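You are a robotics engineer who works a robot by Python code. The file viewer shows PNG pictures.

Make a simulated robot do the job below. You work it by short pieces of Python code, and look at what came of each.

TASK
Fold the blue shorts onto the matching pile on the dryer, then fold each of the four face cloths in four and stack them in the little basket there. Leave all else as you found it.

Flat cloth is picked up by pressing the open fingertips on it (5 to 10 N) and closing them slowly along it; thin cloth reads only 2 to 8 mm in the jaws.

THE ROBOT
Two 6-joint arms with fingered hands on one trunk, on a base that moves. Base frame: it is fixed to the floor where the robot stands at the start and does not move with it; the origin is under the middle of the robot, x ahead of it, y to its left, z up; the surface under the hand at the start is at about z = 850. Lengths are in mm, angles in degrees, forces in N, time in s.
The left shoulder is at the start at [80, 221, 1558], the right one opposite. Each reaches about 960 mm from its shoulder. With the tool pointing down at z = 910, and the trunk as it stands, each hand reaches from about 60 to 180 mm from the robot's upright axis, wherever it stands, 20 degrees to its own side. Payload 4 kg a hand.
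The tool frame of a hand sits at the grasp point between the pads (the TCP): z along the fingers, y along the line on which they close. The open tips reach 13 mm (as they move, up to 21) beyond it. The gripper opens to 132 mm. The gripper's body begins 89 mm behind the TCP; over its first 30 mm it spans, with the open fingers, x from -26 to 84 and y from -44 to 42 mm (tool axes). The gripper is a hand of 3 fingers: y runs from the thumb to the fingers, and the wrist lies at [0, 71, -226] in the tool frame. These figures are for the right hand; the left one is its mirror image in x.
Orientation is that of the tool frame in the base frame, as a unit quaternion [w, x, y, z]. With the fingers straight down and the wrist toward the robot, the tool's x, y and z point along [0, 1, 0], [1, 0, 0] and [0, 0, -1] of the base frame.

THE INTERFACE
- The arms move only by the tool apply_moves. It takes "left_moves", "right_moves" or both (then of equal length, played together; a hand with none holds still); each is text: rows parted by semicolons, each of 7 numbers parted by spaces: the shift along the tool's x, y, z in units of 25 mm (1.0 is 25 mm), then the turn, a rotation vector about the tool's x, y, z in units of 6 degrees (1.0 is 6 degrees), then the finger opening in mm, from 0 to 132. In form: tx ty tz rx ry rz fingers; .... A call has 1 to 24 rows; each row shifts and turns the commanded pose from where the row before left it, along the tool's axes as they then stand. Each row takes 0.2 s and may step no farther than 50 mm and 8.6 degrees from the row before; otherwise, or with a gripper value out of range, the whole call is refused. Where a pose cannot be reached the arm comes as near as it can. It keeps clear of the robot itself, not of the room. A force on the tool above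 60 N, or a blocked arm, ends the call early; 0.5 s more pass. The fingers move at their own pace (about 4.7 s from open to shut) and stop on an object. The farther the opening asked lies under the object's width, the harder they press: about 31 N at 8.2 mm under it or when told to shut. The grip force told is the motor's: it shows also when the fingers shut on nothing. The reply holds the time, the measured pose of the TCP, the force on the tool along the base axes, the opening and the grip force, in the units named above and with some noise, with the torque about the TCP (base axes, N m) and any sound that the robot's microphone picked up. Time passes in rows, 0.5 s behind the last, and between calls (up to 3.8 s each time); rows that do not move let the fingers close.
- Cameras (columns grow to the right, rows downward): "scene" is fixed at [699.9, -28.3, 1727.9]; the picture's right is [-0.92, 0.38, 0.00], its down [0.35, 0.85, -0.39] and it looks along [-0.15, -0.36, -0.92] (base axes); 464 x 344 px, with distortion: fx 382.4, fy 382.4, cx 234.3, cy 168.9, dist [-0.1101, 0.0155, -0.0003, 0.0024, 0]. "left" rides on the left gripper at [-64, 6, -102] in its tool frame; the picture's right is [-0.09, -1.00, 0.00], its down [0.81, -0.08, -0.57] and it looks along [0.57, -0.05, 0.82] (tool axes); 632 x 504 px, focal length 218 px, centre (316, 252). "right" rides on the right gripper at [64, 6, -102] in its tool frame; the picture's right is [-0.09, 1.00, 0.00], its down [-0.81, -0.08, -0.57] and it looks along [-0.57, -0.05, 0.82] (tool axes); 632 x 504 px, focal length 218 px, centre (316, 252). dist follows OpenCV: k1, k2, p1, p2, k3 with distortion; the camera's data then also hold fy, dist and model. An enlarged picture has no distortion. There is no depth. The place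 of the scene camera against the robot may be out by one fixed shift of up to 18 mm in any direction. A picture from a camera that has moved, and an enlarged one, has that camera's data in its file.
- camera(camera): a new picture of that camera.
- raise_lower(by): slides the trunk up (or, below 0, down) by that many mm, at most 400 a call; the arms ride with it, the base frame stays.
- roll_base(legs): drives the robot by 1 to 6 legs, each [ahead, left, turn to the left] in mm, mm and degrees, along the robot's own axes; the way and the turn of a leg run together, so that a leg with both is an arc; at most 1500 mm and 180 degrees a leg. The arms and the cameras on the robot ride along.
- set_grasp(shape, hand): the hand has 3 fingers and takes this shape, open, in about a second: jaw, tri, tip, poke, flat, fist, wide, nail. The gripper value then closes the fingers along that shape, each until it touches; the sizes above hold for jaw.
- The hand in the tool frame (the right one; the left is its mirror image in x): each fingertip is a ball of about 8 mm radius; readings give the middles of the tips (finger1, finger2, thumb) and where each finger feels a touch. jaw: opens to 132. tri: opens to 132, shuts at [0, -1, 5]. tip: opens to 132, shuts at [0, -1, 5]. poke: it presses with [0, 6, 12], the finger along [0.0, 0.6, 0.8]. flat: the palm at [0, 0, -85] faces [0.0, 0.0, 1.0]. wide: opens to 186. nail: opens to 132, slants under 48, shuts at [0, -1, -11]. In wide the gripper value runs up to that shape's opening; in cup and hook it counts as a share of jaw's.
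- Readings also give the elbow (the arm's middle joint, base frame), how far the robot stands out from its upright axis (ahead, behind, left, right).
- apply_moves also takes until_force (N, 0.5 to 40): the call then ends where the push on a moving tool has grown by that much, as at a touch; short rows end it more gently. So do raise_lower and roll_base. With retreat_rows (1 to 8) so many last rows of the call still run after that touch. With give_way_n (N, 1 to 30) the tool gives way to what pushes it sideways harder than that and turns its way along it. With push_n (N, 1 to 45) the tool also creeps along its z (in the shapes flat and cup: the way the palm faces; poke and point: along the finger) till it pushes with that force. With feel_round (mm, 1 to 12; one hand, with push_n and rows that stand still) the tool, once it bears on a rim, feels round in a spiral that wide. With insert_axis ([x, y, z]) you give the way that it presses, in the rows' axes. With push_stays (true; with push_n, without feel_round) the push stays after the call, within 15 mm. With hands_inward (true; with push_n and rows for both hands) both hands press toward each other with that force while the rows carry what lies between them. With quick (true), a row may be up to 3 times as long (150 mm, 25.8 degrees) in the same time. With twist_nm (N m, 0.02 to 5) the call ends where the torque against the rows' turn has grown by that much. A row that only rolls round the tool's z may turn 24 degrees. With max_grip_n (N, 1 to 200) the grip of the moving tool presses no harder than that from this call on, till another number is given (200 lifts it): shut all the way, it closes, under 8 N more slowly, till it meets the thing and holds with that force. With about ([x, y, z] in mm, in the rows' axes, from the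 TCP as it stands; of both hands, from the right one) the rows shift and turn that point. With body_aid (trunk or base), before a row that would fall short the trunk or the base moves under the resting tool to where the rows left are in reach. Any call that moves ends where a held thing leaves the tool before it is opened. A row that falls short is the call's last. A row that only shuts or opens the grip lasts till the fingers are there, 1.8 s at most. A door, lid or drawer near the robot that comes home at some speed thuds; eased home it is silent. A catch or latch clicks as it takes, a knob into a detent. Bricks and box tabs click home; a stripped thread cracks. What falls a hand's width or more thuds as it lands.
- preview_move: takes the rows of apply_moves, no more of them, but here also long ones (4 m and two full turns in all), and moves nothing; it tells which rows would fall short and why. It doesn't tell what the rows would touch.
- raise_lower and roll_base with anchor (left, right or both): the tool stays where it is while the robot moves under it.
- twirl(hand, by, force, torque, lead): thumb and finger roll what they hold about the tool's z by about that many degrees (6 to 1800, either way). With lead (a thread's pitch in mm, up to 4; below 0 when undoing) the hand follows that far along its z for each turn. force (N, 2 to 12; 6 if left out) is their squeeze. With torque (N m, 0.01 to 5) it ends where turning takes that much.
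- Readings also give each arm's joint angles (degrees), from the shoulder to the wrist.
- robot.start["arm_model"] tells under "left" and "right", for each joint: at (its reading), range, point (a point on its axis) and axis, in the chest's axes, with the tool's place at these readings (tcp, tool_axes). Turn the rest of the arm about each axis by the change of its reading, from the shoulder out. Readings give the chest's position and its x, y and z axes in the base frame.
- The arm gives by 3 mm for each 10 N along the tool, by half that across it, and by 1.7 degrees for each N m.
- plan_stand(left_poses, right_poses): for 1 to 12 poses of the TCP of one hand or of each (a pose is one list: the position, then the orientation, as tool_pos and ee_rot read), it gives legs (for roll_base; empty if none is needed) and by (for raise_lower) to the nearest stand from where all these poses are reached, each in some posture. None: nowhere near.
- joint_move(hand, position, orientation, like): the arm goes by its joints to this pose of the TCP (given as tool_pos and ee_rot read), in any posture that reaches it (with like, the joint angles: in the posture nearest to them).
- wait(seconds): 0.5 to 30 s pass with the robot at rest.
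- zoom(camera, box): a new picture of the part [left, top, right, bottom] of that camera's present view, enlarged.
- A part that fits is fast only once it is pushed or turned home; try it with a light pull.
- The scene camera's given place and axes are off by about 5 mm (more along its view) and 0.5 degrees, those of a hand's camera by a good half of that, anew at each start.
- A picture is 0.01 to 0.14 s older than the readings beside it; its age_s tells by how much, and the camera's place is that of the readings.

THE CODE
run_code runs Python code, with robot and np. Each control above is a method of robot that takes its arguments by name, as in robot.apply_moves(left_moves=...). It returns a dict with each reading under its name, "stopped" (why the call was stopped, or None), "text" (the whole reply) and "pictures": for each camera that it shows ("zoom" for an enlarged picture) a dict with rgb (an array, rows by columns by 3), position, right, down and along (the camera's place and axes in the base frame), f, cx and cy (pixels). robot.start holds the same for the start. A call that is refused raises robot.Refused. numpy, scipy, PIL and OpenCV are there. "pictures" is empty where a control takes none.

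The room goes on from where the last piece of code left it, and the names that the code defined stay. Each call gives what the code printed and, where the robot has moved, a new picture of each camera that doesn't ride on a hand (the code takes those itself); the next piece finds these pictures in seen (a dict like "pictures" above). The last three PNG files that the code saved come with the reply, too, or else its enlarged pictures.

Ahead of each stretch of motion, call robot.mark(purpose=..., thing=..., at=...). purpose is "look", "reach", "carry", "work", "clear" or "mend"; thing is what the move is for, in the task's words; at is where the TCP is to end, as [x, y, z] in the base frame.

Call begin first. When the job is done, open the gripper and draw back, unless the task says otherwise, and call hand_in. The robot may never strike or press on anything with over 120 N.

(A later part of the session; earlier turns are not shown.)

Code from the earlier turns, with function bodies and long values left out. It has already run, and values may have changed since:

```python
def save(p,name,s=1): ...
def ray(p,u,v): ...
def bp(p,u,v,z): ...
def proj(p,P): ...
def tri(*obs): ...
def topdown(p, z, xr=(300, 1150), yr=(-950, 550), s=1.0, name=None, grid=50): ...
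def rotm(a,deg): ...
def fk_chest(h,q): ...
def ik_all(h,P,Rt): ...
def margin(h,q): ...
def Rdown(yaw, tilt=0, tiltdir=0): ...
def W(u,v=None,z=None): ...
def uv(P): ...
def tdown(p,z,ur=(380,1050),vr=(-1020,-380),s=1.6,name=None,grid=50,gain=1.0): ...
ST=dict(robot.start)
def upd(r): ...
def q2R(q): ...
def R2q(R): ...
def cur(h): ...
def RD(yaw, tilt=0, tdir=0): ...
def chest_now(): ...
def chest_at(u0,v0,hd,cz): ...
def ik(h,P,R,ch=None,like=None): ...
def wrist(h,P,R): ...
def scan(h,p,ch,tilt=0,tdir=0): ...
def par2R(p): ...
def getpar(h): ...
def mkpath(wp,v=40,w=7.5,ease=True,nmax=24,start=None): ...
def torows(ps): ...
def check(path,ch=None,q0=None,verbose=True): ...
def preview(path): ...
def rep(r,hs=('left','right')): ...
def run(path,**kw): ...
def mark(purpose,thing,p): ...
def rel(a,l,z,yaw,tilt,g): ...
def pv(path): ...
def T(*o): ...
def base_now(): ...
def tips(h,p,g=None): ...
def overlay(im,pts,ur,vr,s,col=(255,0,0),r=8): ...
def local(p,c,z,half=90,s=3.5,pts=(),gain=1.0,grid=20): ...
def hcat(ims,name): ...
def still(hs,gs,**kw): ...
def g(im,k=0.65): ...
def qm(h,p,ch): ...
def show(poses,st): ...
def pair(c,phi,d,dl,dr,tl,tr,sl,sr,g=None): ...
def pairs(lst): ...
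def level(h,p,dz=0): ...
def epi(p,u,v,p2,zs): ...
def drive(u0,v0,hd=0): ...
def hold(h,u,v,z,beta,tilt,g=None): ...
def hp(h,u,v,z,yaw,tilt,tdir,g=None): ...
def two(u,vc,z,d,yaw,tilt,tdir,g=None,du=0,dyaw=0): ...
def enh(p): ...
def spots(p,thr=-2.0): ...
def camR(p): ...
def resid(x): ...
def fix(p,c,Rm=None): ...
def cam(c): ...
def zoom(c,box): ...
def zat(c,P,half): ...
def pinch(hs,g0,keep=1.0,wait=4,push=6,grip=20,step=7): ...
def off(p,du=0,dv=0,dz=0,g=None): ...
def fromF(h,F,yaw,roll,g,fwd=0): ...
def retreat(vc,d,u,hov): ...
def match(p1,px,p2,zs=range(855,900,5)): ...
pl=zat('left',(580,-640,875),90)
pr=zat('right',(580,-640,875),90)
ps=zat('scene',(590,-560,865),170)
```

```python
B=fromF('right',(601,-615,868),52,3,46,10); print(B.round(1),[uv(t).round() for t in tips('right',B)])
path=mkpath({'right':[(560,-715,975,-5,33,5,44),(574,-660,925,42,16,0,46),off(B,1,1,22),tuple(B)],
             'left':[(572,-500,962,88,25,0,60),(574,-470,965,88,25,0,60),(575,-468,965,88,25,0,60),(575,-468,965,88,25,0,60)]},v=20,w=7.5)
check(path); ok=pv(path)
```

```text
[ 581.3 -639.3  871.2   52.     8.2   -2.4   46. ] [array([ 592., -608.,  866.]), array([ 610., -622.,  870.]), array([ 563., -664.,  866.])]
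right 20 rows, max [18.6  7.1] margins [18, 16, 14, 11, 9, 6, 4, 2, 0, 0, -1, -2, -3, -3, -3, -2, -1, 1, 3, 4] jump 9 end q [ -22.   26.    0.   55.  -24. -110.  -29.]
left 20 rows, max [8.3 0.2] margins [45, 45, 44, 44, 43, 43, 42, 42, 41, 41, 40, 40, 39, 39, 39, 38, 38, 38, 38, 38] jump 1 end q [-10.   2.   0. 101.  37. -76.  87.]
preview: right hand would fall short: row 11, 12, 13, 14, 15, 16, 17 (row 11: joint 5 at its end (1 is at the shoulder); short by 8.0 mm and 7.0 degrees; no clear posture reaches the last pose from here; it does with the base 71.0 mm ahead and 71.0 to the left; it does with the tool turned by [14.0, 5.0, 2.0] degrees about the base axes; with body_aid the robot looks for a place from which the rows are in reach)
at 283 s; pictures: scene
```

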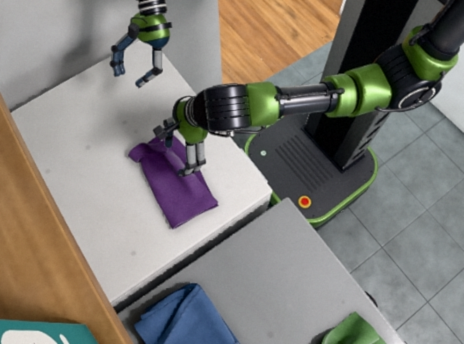

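```python
B=fromF('right',(601,-615,868),52,1,46,10); print(B.round(1),[uv(t).round() for t in tips('right',B)])
path=mkpath({'right':[(562,-715,965,-8,37,10,44),(576,-662,918,38,24,6,46),(582,-640,891,50,15,2,46),tuple(B)],
             'left':[(572,-500,962,88,25,0,60),(574,-470,965,88,25,0,60),(575,-468,965,88,25,0,60),(575,-468,965,88,25,0,60)]},v=20,w=7.5)
check(path); ok=pv(path)
for p in path['right'][-8:]: print([uv(t).round() for t in tips('right',p)])
if ok:
    mark('mend','turned-back corner of the purple face cloth',B); r=run(path)
    pl=zat('left',(580,-640,875),80); pr=zat('right',(580,-640,875),70); hcat([g(pl['rgb'],1.4),g(pr['rgb'],1.4)],'a.png')
```

```text
[ 581.3 -639.4  870.2   52.     9.4   -0.8   46. ] [array([ 592., -608.,  866.]), array([ 610., -622.,  870.]), array([ 563., -664.,  863.])]
right 19 rows, max [16.3  7.1] margins [18, 17, 15, 13, 12, 10, 9, 8, 7, 6, 5, 5, 5, 5, 5, 5, 5, 5, 5] jump 8 end q [ -21.   24.    0.   58.  -24. -109.  -29.]
left 19 rows, max [9.1 0.2] margins [45, 45, 44, 44, 43, 42, 42, 41, 41, 40, 40, 39, 39, 39, 38, 38, 38, 38, 38] jump 1 end q [-10.   2.   0. 101.  37. -76.  87.]
preview: every row is in reach
[array([ 592., -663.,  951.]), array([ 600., -686.,  952.]), array([ 546., -694.,  920.])]
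[array([ 593., -653.,  942.]), array([ 603., -674.,  944.]), array([ 550., -690.,  914.])]
[array([ 593., -642.,  932.]), array([ 605., -662.,  935.]), array([ 553., -684.,  908.])]
[array([ 593., -630.,  920.]), array([ 608., -649.,  924.]), array([ 557., -678.,  900.])]
[array([ 594., -617.,  907.]), array([ 610., -634.,  911.]), array([ 561., -669.,  892.])]
[array([ 594., -608.,  890.]), array([ 611., -624.,  894.]), array([ 564., -664.,  881.])]
[array([ 592., -608.,  874.]), array([ 611., -623.,  877.]), array([ 564., -664.,  869.])]
[array([ 592., -608.,  866.]), array([ 610., -622.,  870.]), array([ 563., -664.,  863.])]
t 287.5 stopped: None chest 1507.4
  right [ 581.1 -638.1  870.9   51.9    9.3   -0.7] w 42.4 gf 0.0 F [0.1 0.5 1.1]
  left [ 574.6 -466.6  964.1   88.    25.    -0.1] w 59.4 gf 0.1 F [ 0.4  0.  -0.7]
   > left joints allow a turn about the tool's z of: [70.0, -70.0]
   > right joints allow a turn about the tool's z of: [210.0, -140.0]
   > stops so far: 1
at 288 s; pictures: scene, a.png
```

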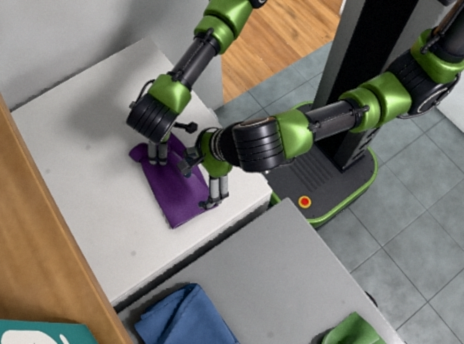

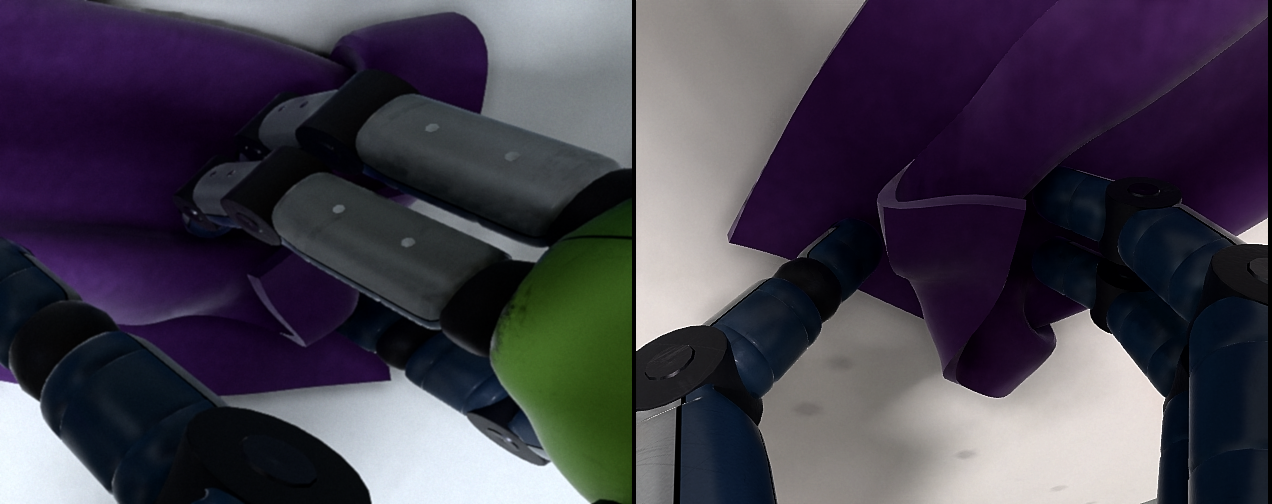

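```python
p0=getpar('right'); th=uv(tips('right',p0,43)[2]); print(th)
def fromT(h,TH,yaw,tu,tv,gr):
    p=np.array([0,0,0,yaw,tu,tv,gr],float); p[:3]=np.array(TH)-uv(par2R(p)@np.array([0,-(gr/2+8),4.])); return p
L=[p0]
for gr,dz,tu in ((39,0.5,9.4),(33,1.5,9.4),(27,3,9.6),(21,6,10.2),(15,10,11),(9,14,12),(3,16,12.6),(0,17,13),(0,17,13),(0,17,13),(0,17,13)):
    L.append(fromT('right',th+[0,0,dz],52,tu,-0.7,gr))
path={'right':np.array(L)}
for p in L: print(p.round(1),[uv(t).round() for t in tips('right',p)])
check(path)
if pv(path):
    mark('mend','turned-back corner of the purple face cloth',L[-1]); r=run(path,max_grip_n=20)
    pl=zat('left',(575,-645,880),80); pr=zat('right',(570,-655,880),70); hcat([g(pl['rgb'],1.5),g(pr['rgb'],1.5)],'a.png')
```

```text
[ 563.70867157 -661.32509244  864.25947442]
[ 581.1 -638.1  870.9   51.9    9.3   -0.7   46. ] [array([ 591., -606.,  867.]), array([ 610., -621.,  870.]), array([ 563., -663.,  864.])]
[ 579.8 -639.6  871.2   52.     9.4   -0.7   39. ] [array([ 588., -611.,  867.]), array([ 607., -625.,  870.]), array([ 564., -661.,  865.])]
[ 578.  -642.   871.9   52.     9.4   -0.7   33. ] [array([ 584., -615.,  868.]), array([ 603., -630.,  871.]), array([ 564., -661.,  866.])]
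[ 576.1 -644.3  873.2   52.     9.6   -0.7   27. ] [array([ 581., -620.,  869.]), array([ 599., -635.,  872.]), array([ 564., -661.,  867.])]
[ 574.2 -646.7  876.    52.    10.2   -0.7   21. ] [array([ 577., -625.,  871.]), array([ 596., -640.,  875.]), array([ 564., -661.,  870.])]
[ 572.3 -649.1  879.9   52.    11.    -0.7   15. ] [array([ 573., -630.,  875.]), array([ 592., -644.,  879.]), array([ 564., -661.,  874.])]
[ 570.4 -651.4  883.7   52.    12.    -0.7    9. ] [array([ 570., -634.,  878.]), array([ 588., -649.,  882.]), array([ 564., -661.,  878.])]
[ 568.6 -653.8  885.3   52.    12.6   -0.7    3. ] [array([ 566., -639.,  880.]), array([ 585., -654.,  884.]), array([ 564., -661.,  880.])]
[ 567.6 -655.   886.2   52.    13.    -0.7    0. ] [array([ 564., -641.,  880.]), array([ 583., -656.,  885.]), array([ 564., -661.,  881.])]
[ 567.6 -655.   886.2   52.    13.    -0.7    0. ] [array([ 564., -641.,  880.]), array([ 583., -656.,  885.]), array([ 564., -661.,  881.])]
[ 567.6 -655.   886.2   52.    13.    -0.7    0. ] [array([ 564., -641.,  880.]), array([ 583., -656.,  885.]), array([ 564., -661.,  881.])]
[ 567.6 -655.   886.2   52.    13.    -0.7    0. ] [array([ 564., -641.,  880.]), array([ 583., -656.,  885.]), array([ 564., -661.,  881.])]
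right 11 rows, max [4.9 1. ] margins [5, 5, 4, 4, 3, 3, 3, 3, 3, 3, 3] jump 3 end q [ -21.   18.    0.   71.  -25. -112.  -31.]
preview: every row is in reach
t 290.1 stopped: None chest 1507.4
  right [ 567.7 -655.4  885.1   51.8   12.9   -1. ] w 9.2 gf 19.9 F [ 0.1  0.7 -0.2]
   > left_mean force: [0.31, 0.02, -0.49]
   > right_mean force: [-0.33, 0.71, -0.13]
   > right joints allow a turn about the tool's z of: [10.0, -140.0]
   > stops so far: 1
at 290 s; pictures: scene, a.png
```

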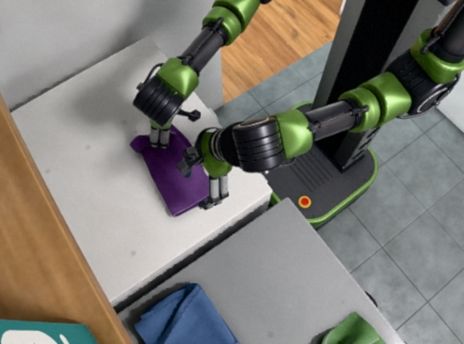

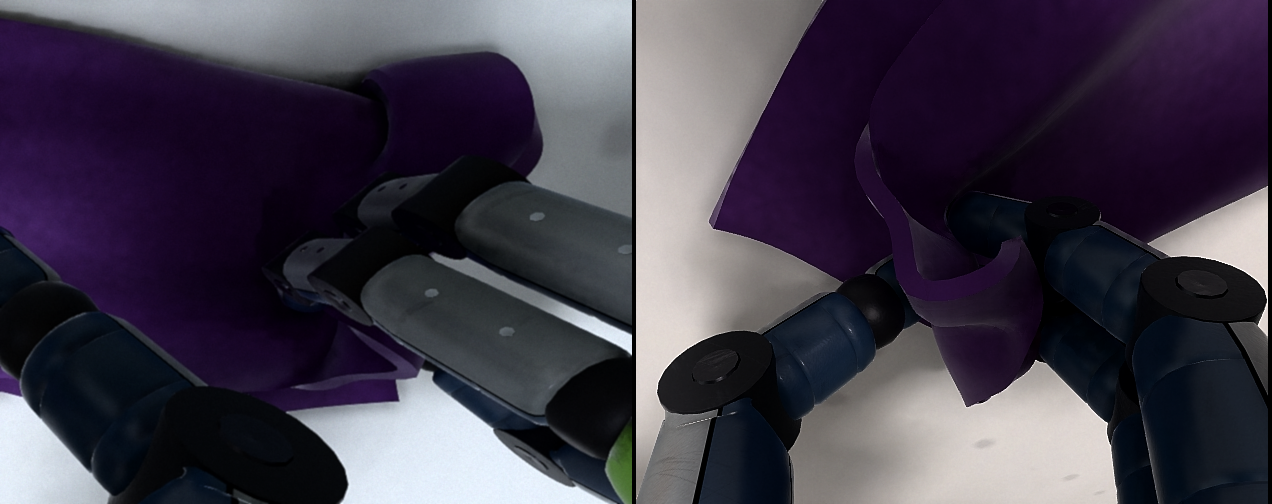

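```python
pl=zat('left',(580,-600,865),130); pr=zat('right',(570,-640,870),130); ps=zat('scene',(590,-560,865),170)
hcat([tdown(pl,858,(500,700),(-720,-420),2.6,grid=20,gain=1.8)],'a.png')
hcat([tdown(pr,858,(500,700),(-720,-420),2.6,grid=20,gain=1.8)],'b.png')
hcat([g(ps['rgb'],1.5),g(cam('right')['rgb'],1.5)],'c.png')
```

```text
at 290 s; pictures: a.png, b.png, c.png
```

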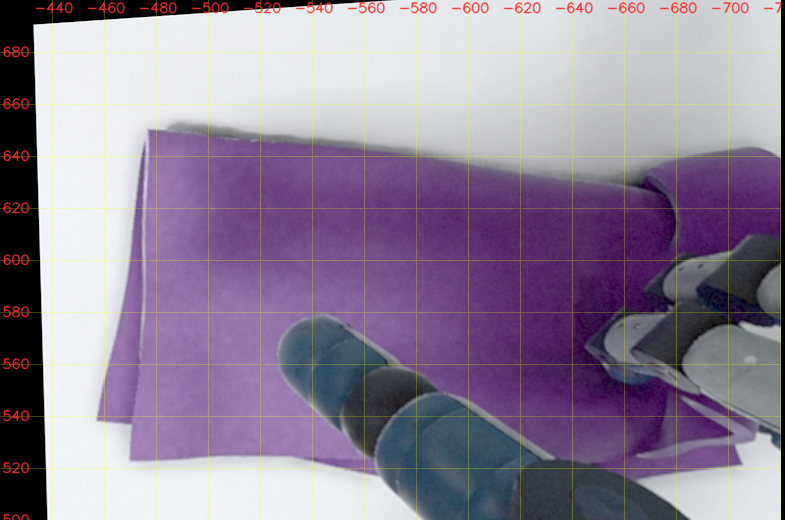

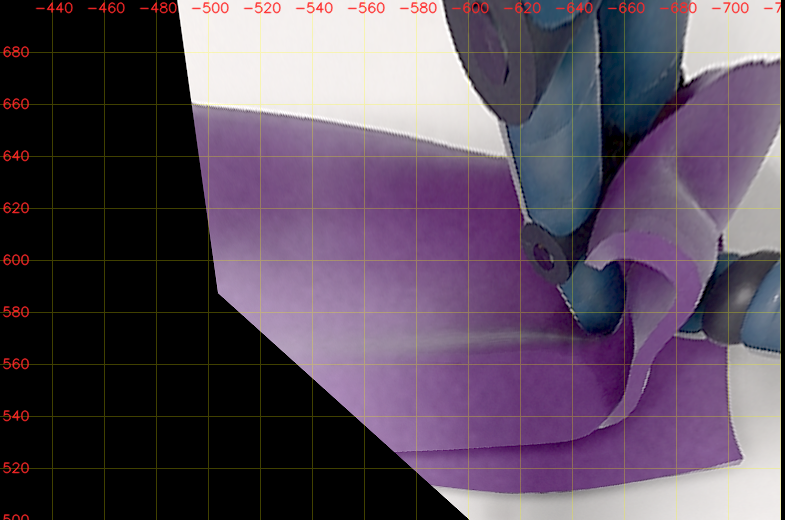

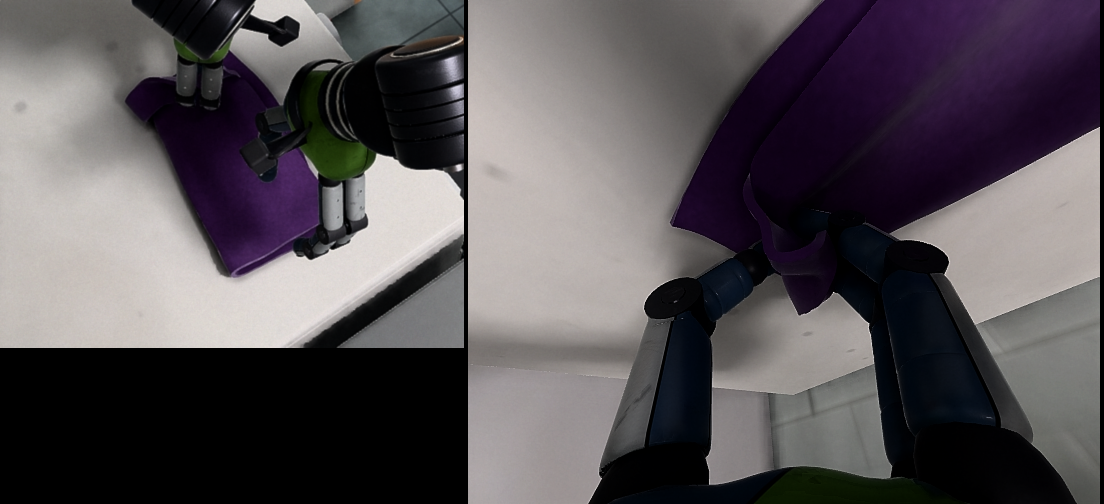

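```python
PL=level('left',(578,-508,873,89,20,0,44)); print(PL.round(1),[uv(t).round() for t in tips('left',PL)])
path=mkpath({'left':[(576,-485,925,88,23,0,52),tuple(PL)],'right':[(568,-658,885,52,21,18,0),(568,-660,884,52,24,31,0)]},v=16,w=6)
check(path)
if pv(path):
    mark('mend','purple face cloth',PL); r=run(path)
    r=robot.apply_moves(left_moves='; '.join(['0 0 0 0 0 0 44']*4),push_n=5,push_stays=True); rep(r); print(ST['left_fingertips'])
    pl=zat('left',(570,-660,870),90); pr=zat('right',(575,-660,875),90); hcat([g(pl['rgb'],1.5),g(pr['rgb'],1.5)],'a.png')
    ps=zat('scene',(590,-600,865),150); hcat([g(ps['rgb'],1.5)],'b.png')
```

```text
[ 578.  -508.   873.    89.    20.1    4.6   44. ] [array([ 569., -477.,  867.]), array([ 591., -478.,  875.]), array([ 579., -538.,  867.])]
left 10 rows, max [13.7  1.5] margins [39, 39, 40, 42, 43, 45, 47, 48, 50, 51] jump 3 end q [-17.   7.   0.  81.  33. -64.  90.]
right 10 rows, max [0.7 5.1] margins [4, 6, 9, 12, 16, 18, 20, 22, 23, 23] jump 4 end q [ -6.   5.   0.  85.  -0. -91. -45.]
preview: every row is in reach
t 292.6 stopped: None chest 1507.4
  left [ 578.3 -507.7  873.6   88.8   20.     4.6] w 43.6 gf 0.1 F [ 0.6  0.5 -0.5]
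  right [ 568.9 -660.6  884.6   52.6   24.1   31.3] w 7.8 gf 20.0 F [-0.5  0.2 -0.4]
   > left joints allow a turn about the tool's z of: [290.0, -60.0]
   > right joints allow a turn about the tool's z of: [230.0, -100.0]
   > stops so far: 1
t 293.8 stopped: None chest 1507.4
  left [ 579.1 -507.9  871.3   88.8   19.9    4.4] w 43.6 gf 0.1 F [-0.5  0.8  4.2]
  right [ 568.7 -660.1  883.9   52.5   24.1   31.1] w 7.8 gf 20.1 F [-0.7 -0.1 -0.5]
   > left_mean force: [-0.22, 0.59, 2.9]
   > left_still pressing with: 5
   > right_mean force: [-0.58, -0.1, -0.42]
   > left joints allow a turn about the tool's z of: [290.0, -60.0]
   > stops so far: 1
[[-11.9, 29.6, 3.5], [11.6, 30.1, 5.4], [-0.5, -31.2, 4.2]]
at 294 s; pictures: scene, a.png, b.png
```

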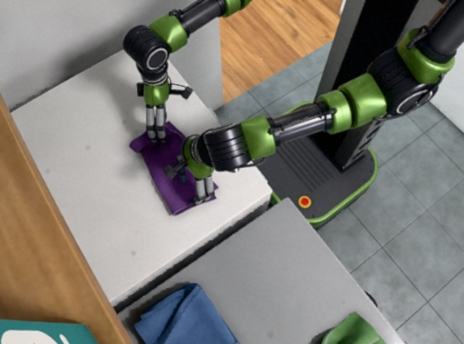

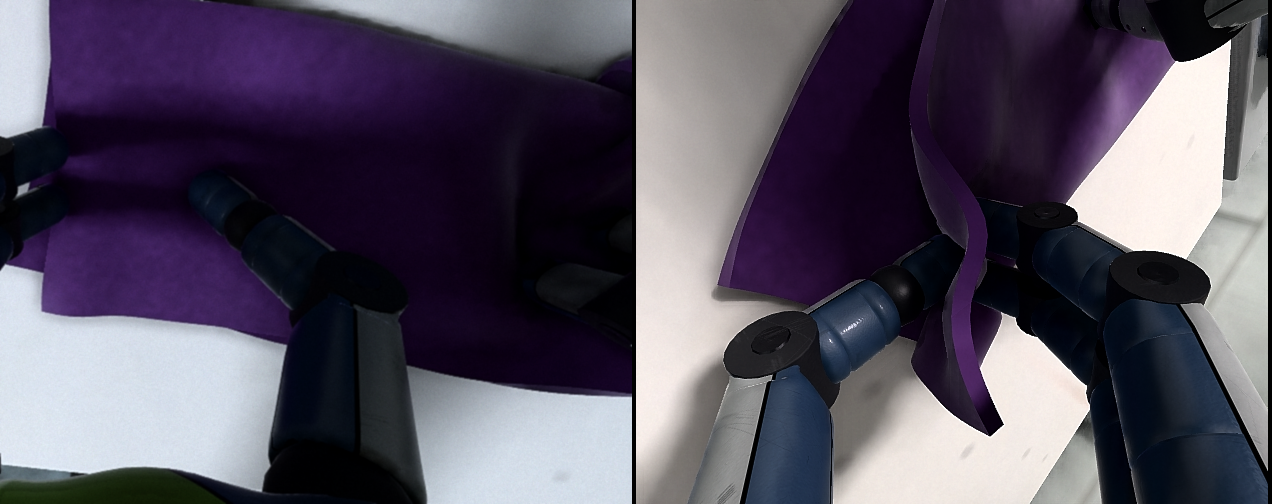

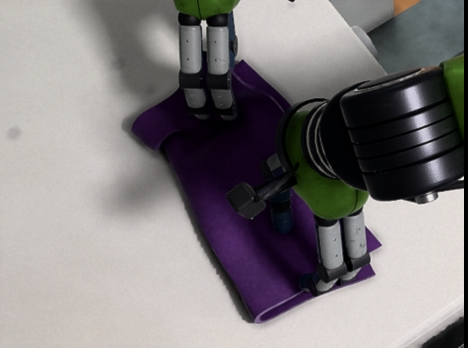

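```python
path=mkpath({'right':[(569,-682,882,55,23,34,0)]},v=7,w=6)
check(path)
if pv(path):
    mark('mend','turned-back corner of the purple face cloth',path['right'][-1]); r=run(path)
    pr=zat('right',(575,-670,875),110); ps=zat('scene',(590,-620,865),130); hcat([g(ps['rgb'],1.6),g(pr['rgb'],1.5)],'b.png')
    hcat([g(cam('left')['rgb'],1.5)],'a.png')
```

```text
right 6 rows, max [5.2 0.8] margins [24, 24, 24, 25, 25, 25] jump 2 end q [ -1.   5.   0.  84.   1. -90. -53.]
preview: every row is in reach
t 295.6 stopped: None chest 1507.4
  right [ 569.  -681.6  882.1   54.5   22.9   33.7] w 7.6 gf 20.0 F [ 0.2  3.  -0.7]
   > left_still pressing with: 5
   > right joints allow a turn about the tool's z of: [240.0, -100.0]
   > stops so far: 1
at 296 s; pictures: scene, b.png, a.png
```

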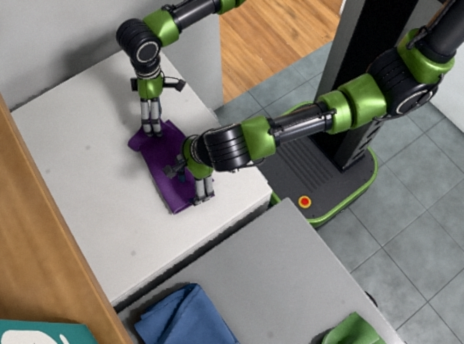

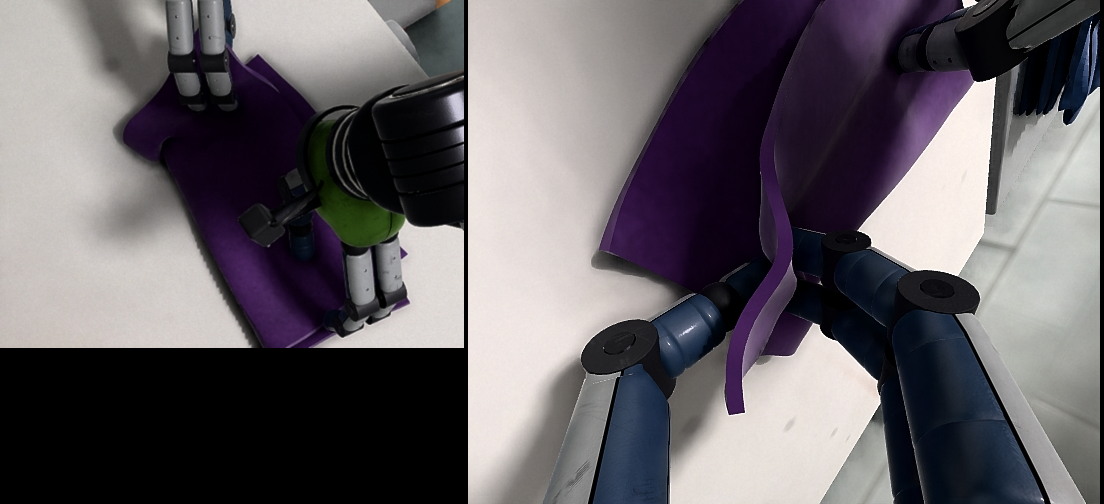

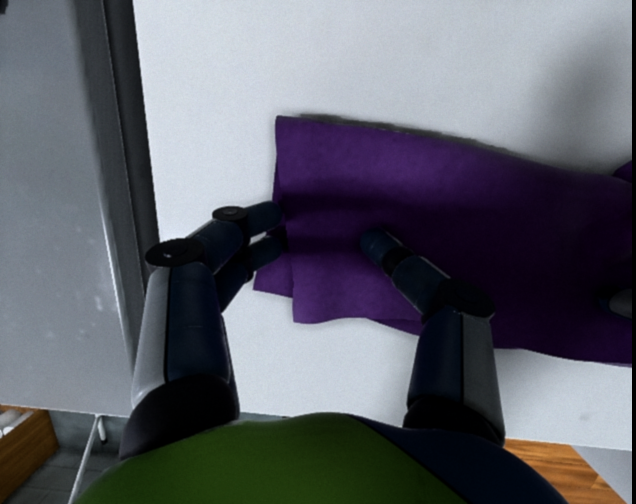

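```python
path=mkpath({'right':[(553,-704,884,53,25,33,28),(536,-728,900,48,28,33,32),(552,-735,935,35,30,24,36)]},v=18,w=7)
check(path)
if pv(path):
    mark('clear','purple face cloth',path['right'][-1])
    still(('right',),[26,26,26]); r=run(path)
    pr=zat('right',(590,-660,865),120); ps=zat('scene',(590,-620,865),150); hcat([g(ps['rgb'],1.6),g(pr['rgb'],1.5)],'b.png')
    hcat([tdown(ps,860,(490,700),(-760,-420),2.4,grid=20,gain=1.8)],'a.png')
```

```text
right 8 rows, max [16.5  5.7] margins [25, 25, 25, 24, 21, 17, 13, 12] jump 6 end q [   3.    1.    0.   99.    1. -103.  -38.]
preview: every row is in reach
t 297.3 stopped: None chest 1507.4
  right [ 568.5 -682.   882.4   54.6   22.9   33.8] w 26.8 gf 0.0 F [-0.7 -0.  -0.3]
   > left_mean force: [0.06, -0.78, 3.9]
   > left_still pressing with: 5
   > right_mean force: [-0.61, 0.79, -0.37]
   > right joints allow a turn about the tool's z of: [240.0, -100.0]
   > stops so far: 1
t 299.4 stopped: None chest 1507.4
  right [ 551.7 -735.9  935.    35.1   30.1   24.4] w 36.2 gf 0.1 F [-0.7  0.2 -0.5]
   > left_still pressing with: 5
   > right joints allow a turn about the tool's z of: [210.0, -120.0]
   > stops so far: 1
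at 299 s; pictures: scene, b.png, a.png
```

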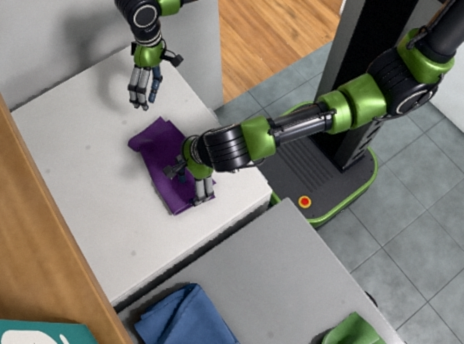

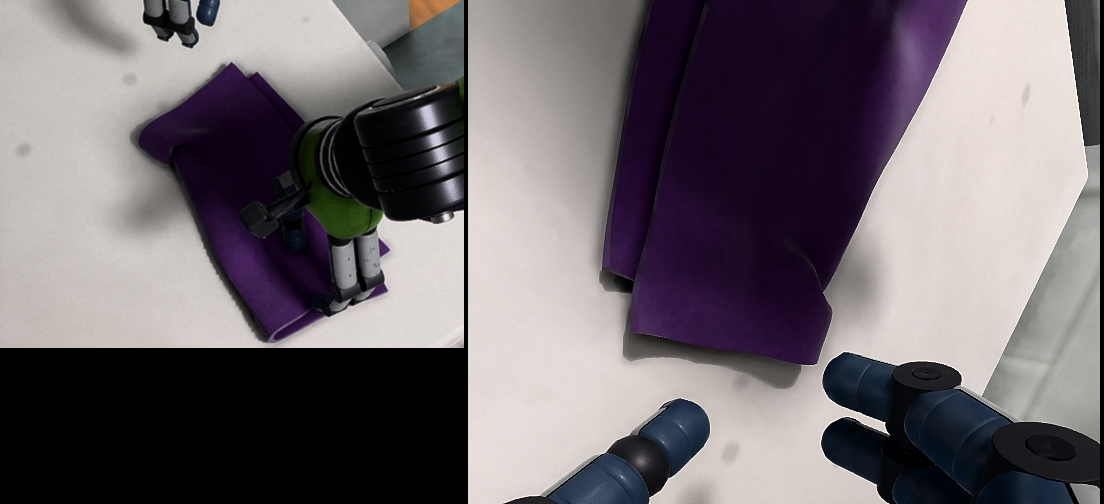

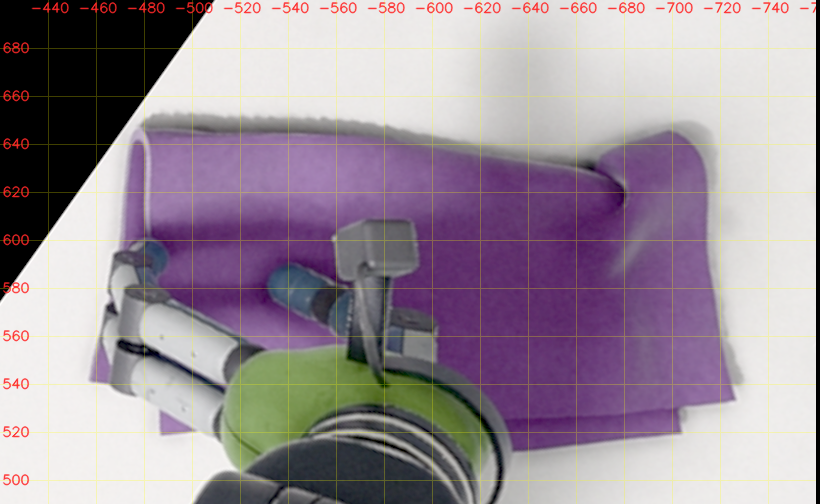

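```python
B=fromF('right',(620,-699,871),60,4,30,9); print(B.round(1),[uv(t).round() for t in tips('right',B)])
path=mkpath({'right':[(596,-722,908,56,14,3,32),tuple(B)]},v=16,w=7)
check(path)
if pv(path):
    mark('mend','buckle at the fold of the purple face cloth',off(B,-5,-22,-6)); r=run(path)
    pr=zat('right',(615,-690,865),90); ps=zat('scene',(600,-660,865),120); hcat([g(ps['rgb'],1.6),g(pr['rgb'],1.5)],'b.png')
```

```text
[ 607.9 -718.6  875.8   60.     7.    -3.5   30. ] [array([ 610., -693.,  869.]), array([ 630., -705.,  873.]), array([ 597., -739.,  872.])]
right 10 rows, max [14.1  6.2] margins [11, 11, 9, 8, 8, 7, 7, 8, 9, 10] jump 8 end q [ -14.   26.    0.   56.  -33. -105.  -44.]
preview: every row is in reach
t 301.8 stopped: None chest 1507.4
  right [ 608.2 -718.4  876.    59.9    7.1   -3.5] w 29.4 gf 0.1 F [-0.5  0.5  0.8]
   > left_still pressing with: 5
   > right joints allow a turn about the tool's z of: [220.0, -120.0]
   > stops so far: 1
at 302 s; pictures: scene, b.png
```

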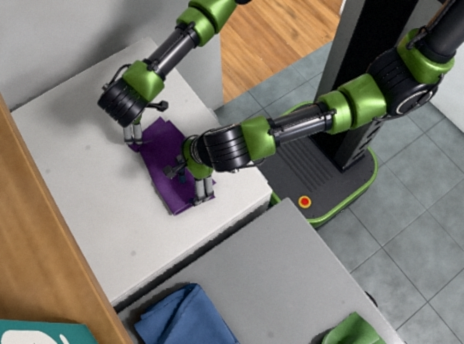

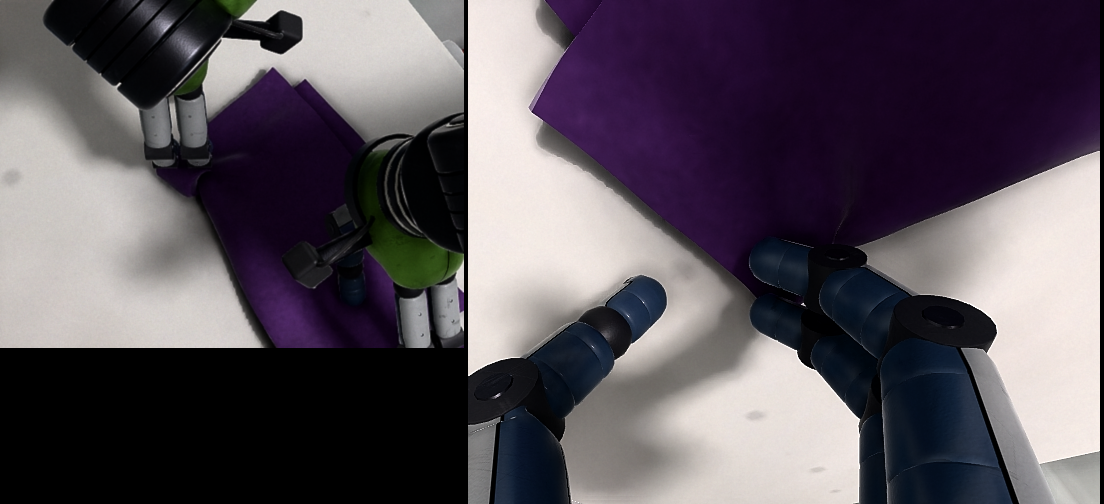

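```python
p0=getpar('right')
path={'right':np.array([p0,off(p0,0,-1,-3),off(p0,-1,-4,-4.5),off(p0,-3,-10,-4.5),off(p0,-5,-16,-4.5),off(p0,-7,-21,-4.5),off(p0,-8,-23,-4.5)])}
check(path); r=run(path)
pr=zat('right',(600,-690,865),110); ps=zat('scene',(590,-620,865),150); hcat([g(ps['rgb'],1.6),g(pr['rgb'],1.5)],'b.png')
hcat([tdown(ps,860,(490,700),(-760,-420),2.4,grid=20,gain=1.8)],'a.png')
```

```text
right 6 rows, max [6.3 0. ] margins [10, 10, 10, 10, 10, 10] jump 3 end q [ -12.   23.    0.   59.  -34. -104.  -47.]
t 303.6 stopped: None chest 1507.4
  right [ 600.4 -741.   871.7   59.9    7.1   -3.4] w 29.6 gf 0.0 F [-0.5  2.1  2. ]
   > left_still pressing with: 5
   > right joints allow a turn about the tool's z of: [220.0, -120.0]
   > stops so far: 1
at 304 s; pictures: scene, b.png, a.png
```

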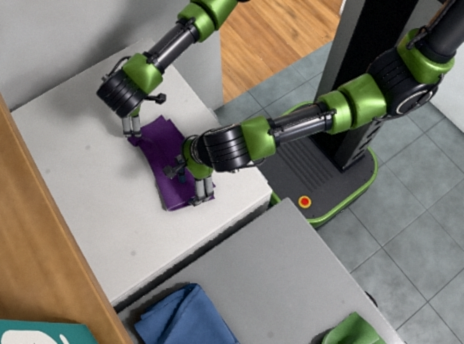

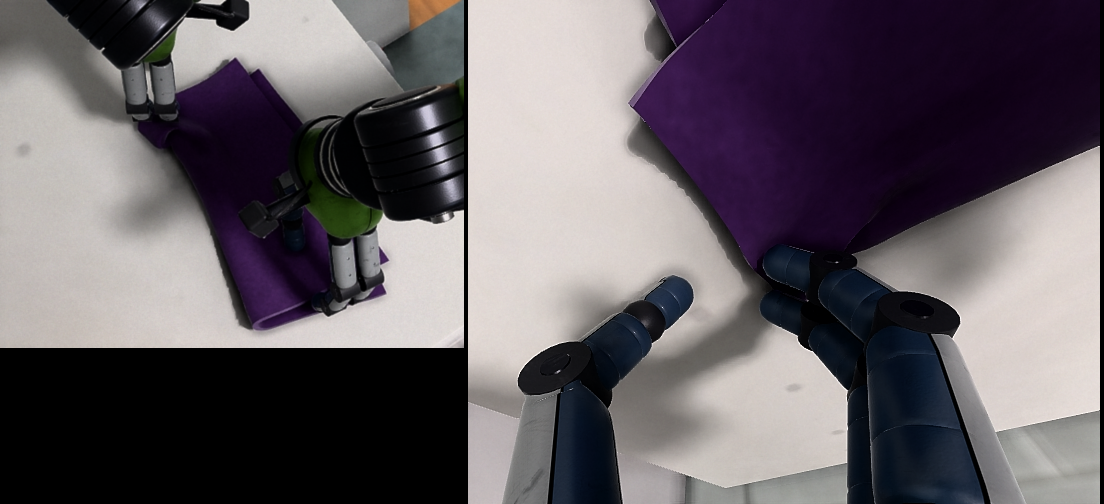

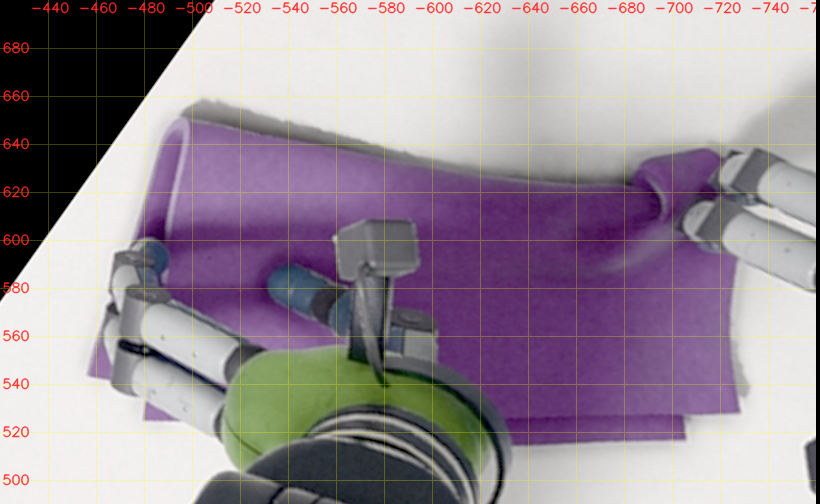

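```python
path=mkpath({'right':[(598,-741,895,55,13,0,32),(575,-758,955,5,33,6,36),(560,-765,1015,-57,45,10,36)],
             'left':[(578,-510,890,89,20,4,46),(576,-560,922,88,22,2,58),(574,-590,932,88,22,2,60)]},v=20,w=7.8)
check(path)
if pv(path):
    mark('reach','middle of the purple face cloth',path['left'][-1]); r=run(path)
    pl=cam('left'); pr=zat('right',(580,-600,865),160); ps=zat('scene',(590,-600,865),160)
    hcat([tdown(pl,860,(480,690),(-760,-430),2.4,grid=20,gain=1.6)],'a.png'); hcat([tdown(pr,860,(480,690),(-760,-430),2.4,grid=20,gain=1.6)],'b.png');hcat([g(ps['rgb'],1.5),g(pr['rgb'],1.4)],'c.png')
```

```text
right 19 rows, max [14.3  7.5] margins [9, 8, 7, 6, 5, 4, 4, 4, 4, 4, 5, 6, 7, 9, 11, 13, 15, 17, 18] jump 8 end q [ 15.  -6.   0. 112.  46. -96.  37.]
left 19 rows, max [12.   0.5] margins [50, 48, 47, 47, 47, 47, 48, 48, 49, 49, 49, 49, 49, 49, 49, 49, 49, 49, 49] jump 3 end q [-27.   9.   0.  88.  29. -65. 101.]
preview: every row is in reach
t 307.9 stopped: None chest 1507.4
  right [ 560.4 -765.3 1014.7  -56.8   44.7   10. ] w 34.6 gf 0.0 F [-1.   0.3 -0.5]
  left [ 573.6 -589.5  928.7   88.2   22.     2.6] w 58.4 gf 0.2 F [ 0.4  0.  -0.9]
   > left joints allow a turn about the tool's z of: [290.0, -50.0]
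   > right joints allow a turn about the tool's z of: [120.0, -220.0]
   > stops so far: 1
at 308 s; pictures: scene, a.png, b.png, c.png
```

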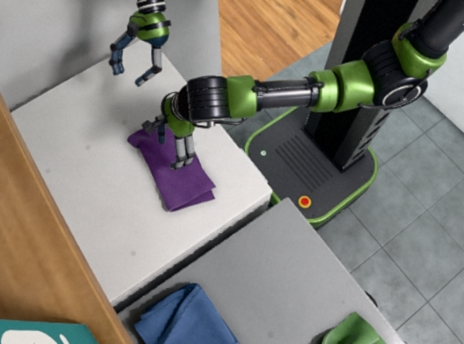

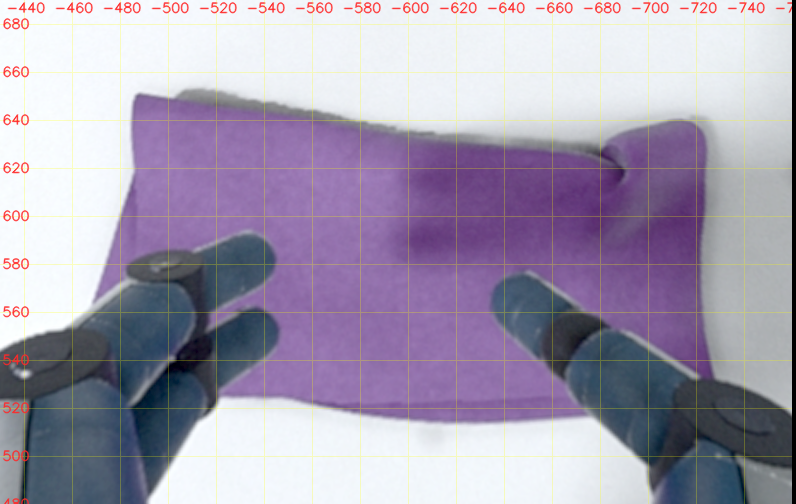

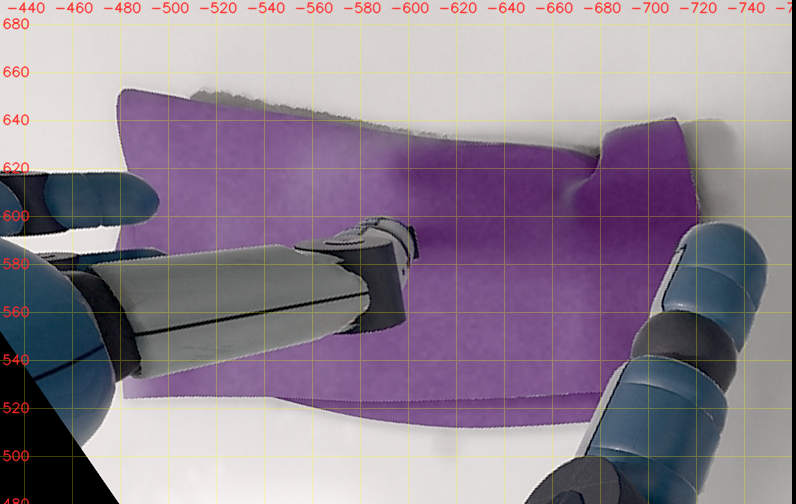

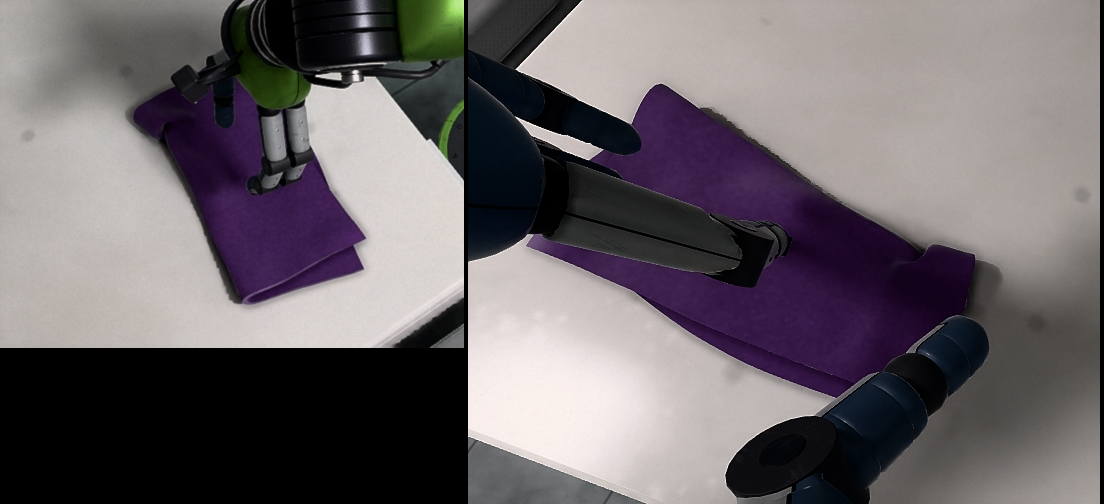

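```python
P=level('left',(578,-598,875,85,20,0,60)); print(P.round(1),[uv(t).round() for t in tips('left',P)])
path=mkpath({'left':[off(P,-1,1,18),tuple(P)]},v=16,w=6); check(path)
mark('reach','middle of the purple face cloth',P); r=run(path)
r=pinch(('left',),60,keep=0,push=7,grip=15)
pl=zat('left',(580,-598,865),120); pr=zat('right',(580,-600,865),150); ps=zat('scene',(590,-600,865),160)
hcat([g(pl['rgb'],1.5),g(pr['rgb'],1.4)],'a.png'); hcat([g(ps['rgb'],1.5)],'b.png')
```

```text
[ 578.  -598.   875.    85.    20.2    2.1   60. ] [array([ 571., -559.,  869.]), array([ 594., -561.,  877.]), array([ 577., -636.,  869.])]
left 6 rows, max [13.   1.4] margins [50, 50, 51, 53, 54, 55] jump 3 end q [-27.  12.   0.  74.  32. -60.  94.]
t 309.5 stopped: None chest 1507.4
  left [ 578.2 -598.1  874.9   84.8   20.2    2.2] w 58.4 gf 0.1 F [-0.2 -0.6 -0.7]
   > left joints allow a turn about the tool's z of: [290.0, -50.0]
   > stops so far: 1
t 315.2 stopped: None chest 1507.4
  left [ 582.7 -597.6  869.    84.8   20.3    2.5] w 16.8 gf 15.2 F [-0.2  0.7  7.2]
   > left_mean force: [-0.43, 0.21, 5.71]
   > right_mean force: [-0.84, 0.06, -0.54]
   > left joints allow a turn about the tool's z of: [290.0, -50.0]
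   > stops so far: 1
[[[-12.0, 10.6, 3.3], [11.8, 13.8, 3.0], [-0.3, -11.1, 0.6]]]
at 315 s; pictures: scene, a.png, b.png
```

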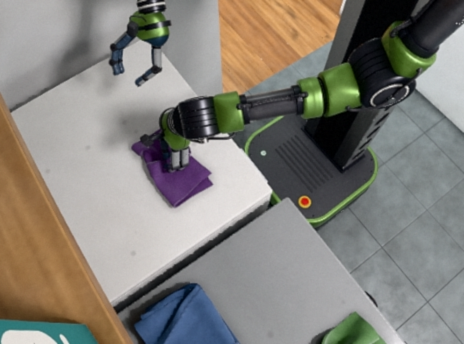

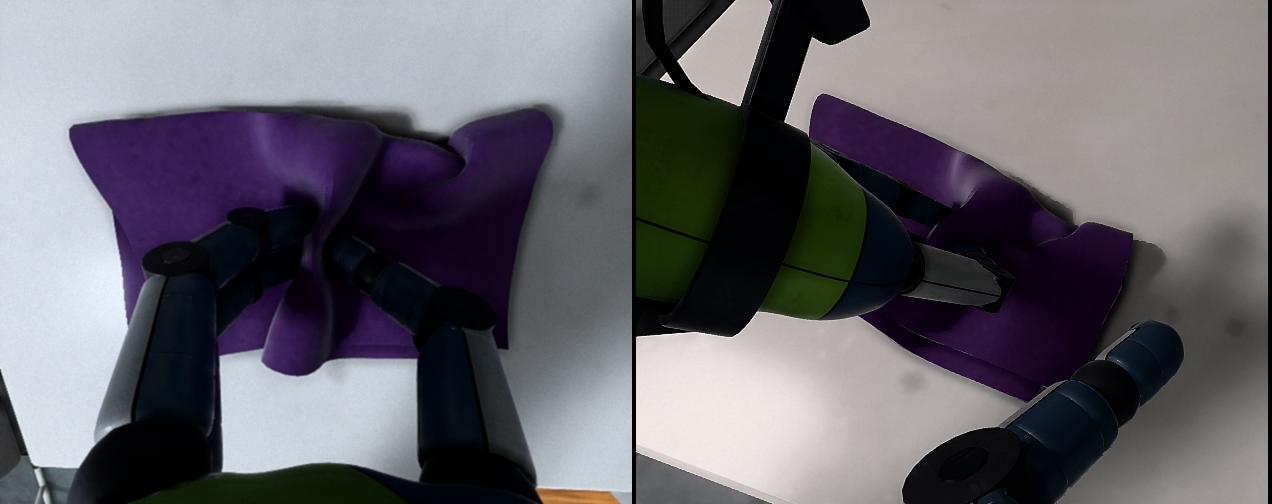

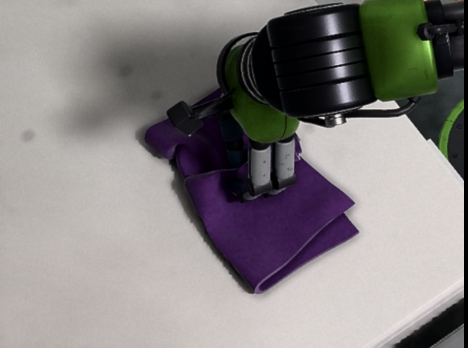

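```python
path=mkpath({'left':[(584,-597,900,85,21,2,0),(595,-592,1000,87,26,1,0),(618,-578,1170,90,38,0,0)],
             'right':[(560,-766,1022,-57,45,10,36),(562,-770,1050,-57,48,10,36),(566,-775,1092,-57,52,10,36)]},v=22,w=6)
check(path)
if pv(path):
    mark('work','purple face cloth',path['left'][-1]); r=run(path)
    pl=cam('left'); pr=cam('right'); ps=zat('scene',(618,-578,1120),130)
    hcat([g(pl['rgb'],1.5),g(pr['rgb'],1.4)],'a.png'); hcat([g(ps['rgb'],1.5)],'b.png')
```

```text
left 16 rows, max [21.4  1.7] margins [55, 53, 50, 48, 47, 45, 43, 42, 40, 39, 37, 36, 35, 34, 32, 31] jump 4 end q [-25.  15.   0. 115.  24. -82. 107.]
right 16 rows, max [6.2 0.8] margins [18, 17, 17, 17, 17, 17, 16, 16, 16, 16, 16, 16, 15, 15, 15, 15] jump 1 end q [ 17.  -5.   0. 121.  49. -99.  39.]
preview: every row is in reach
t 319.0 stopped: None chest 1507.4
  left [ 618.2 -576.2 1165.1   90.2   37.8   -0.2] w 11.4 gf 15.1 F [ 0.9 -0.5 -2.3]
  right [ 566.4 -775.4 1092.   -57.    51.9   10. ] w 34.6 gf 0.2 F [-1.3  0.5 -0.7]
   > left joints allow a turn about the tool's z of: [50.0, -50.0]
   > right joints allow a turn about the tool's z of: [120.0, -210.0]
   > stops so far: 1
at 319 s; pictures: scene, a.png, b.png
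```

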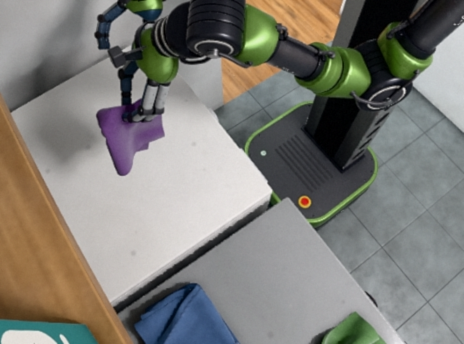

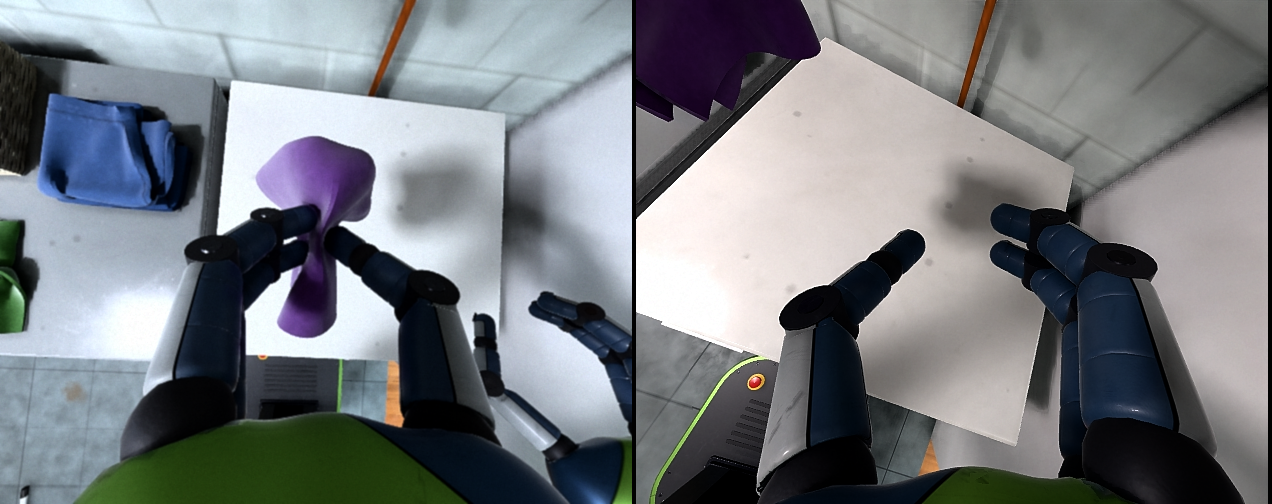

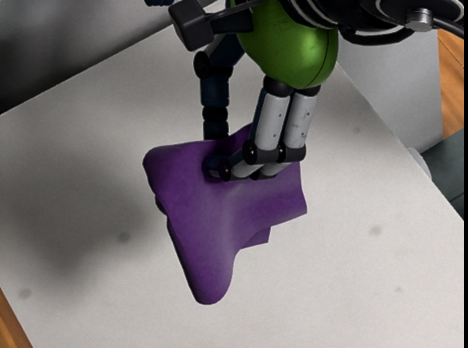

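```python
robot.mark(purpose='carry',thing='purple face cloth',at=[float(round(x)) for x in W((829,-85,1035))])
r=drive(26,-70)
r=robot.raise_lower(by=-130); rep(r)
print(getpar('left').round(1),getpar('right').round(1))
P=getpar('left')
pl=cam('left'); pr=cam('right'); ps=zat('scene',(P[0],P[1],P[2]-50),130)
hcat([g(pl['rgb'],1.5),g(pr['rgb'],1.4)],'a.png'); hcat([g(ps['rgb'],1.5)],'b.png')
```

```text
t 322.1 stopped: None chest 1507.4
  left [ 620.4 -101.7 1165.4   90.5   37.9   -0.2] w 11.4 gf 14.7 F [ 0.5 -0.4 -2.1]
  right [ 569.5 -301.  1091.6  -56.9   51.9   10.2] w 34.6 gf 0.0 F [-1.2  0.8 -0.4]
   > stops so far: 1
base [ 23.8 -87.3   1.2]
t 324.4 stopped: None chest 1377.3
  left [ 620.1  -99.5 1036.5   90.5   37.9   -0.2] w 11.4 gf 14.8 F [ 0.7 -0.3 -1.8]
  right [ 569.5 -298.8  962.7  -56.7   51.9   10.1] w 34.6 gf 0.1 F [-1.2  0.5 -0.2]
   > stops so far: 1
[ 620.1  -99.5 1036.5   90.5   37.9   -0.2    0. ] [ 569.5 -298.8  962.7  -56.7   51.9   10.1   36. ]
at 324 s; pictures: scene, a.png, b.png
```

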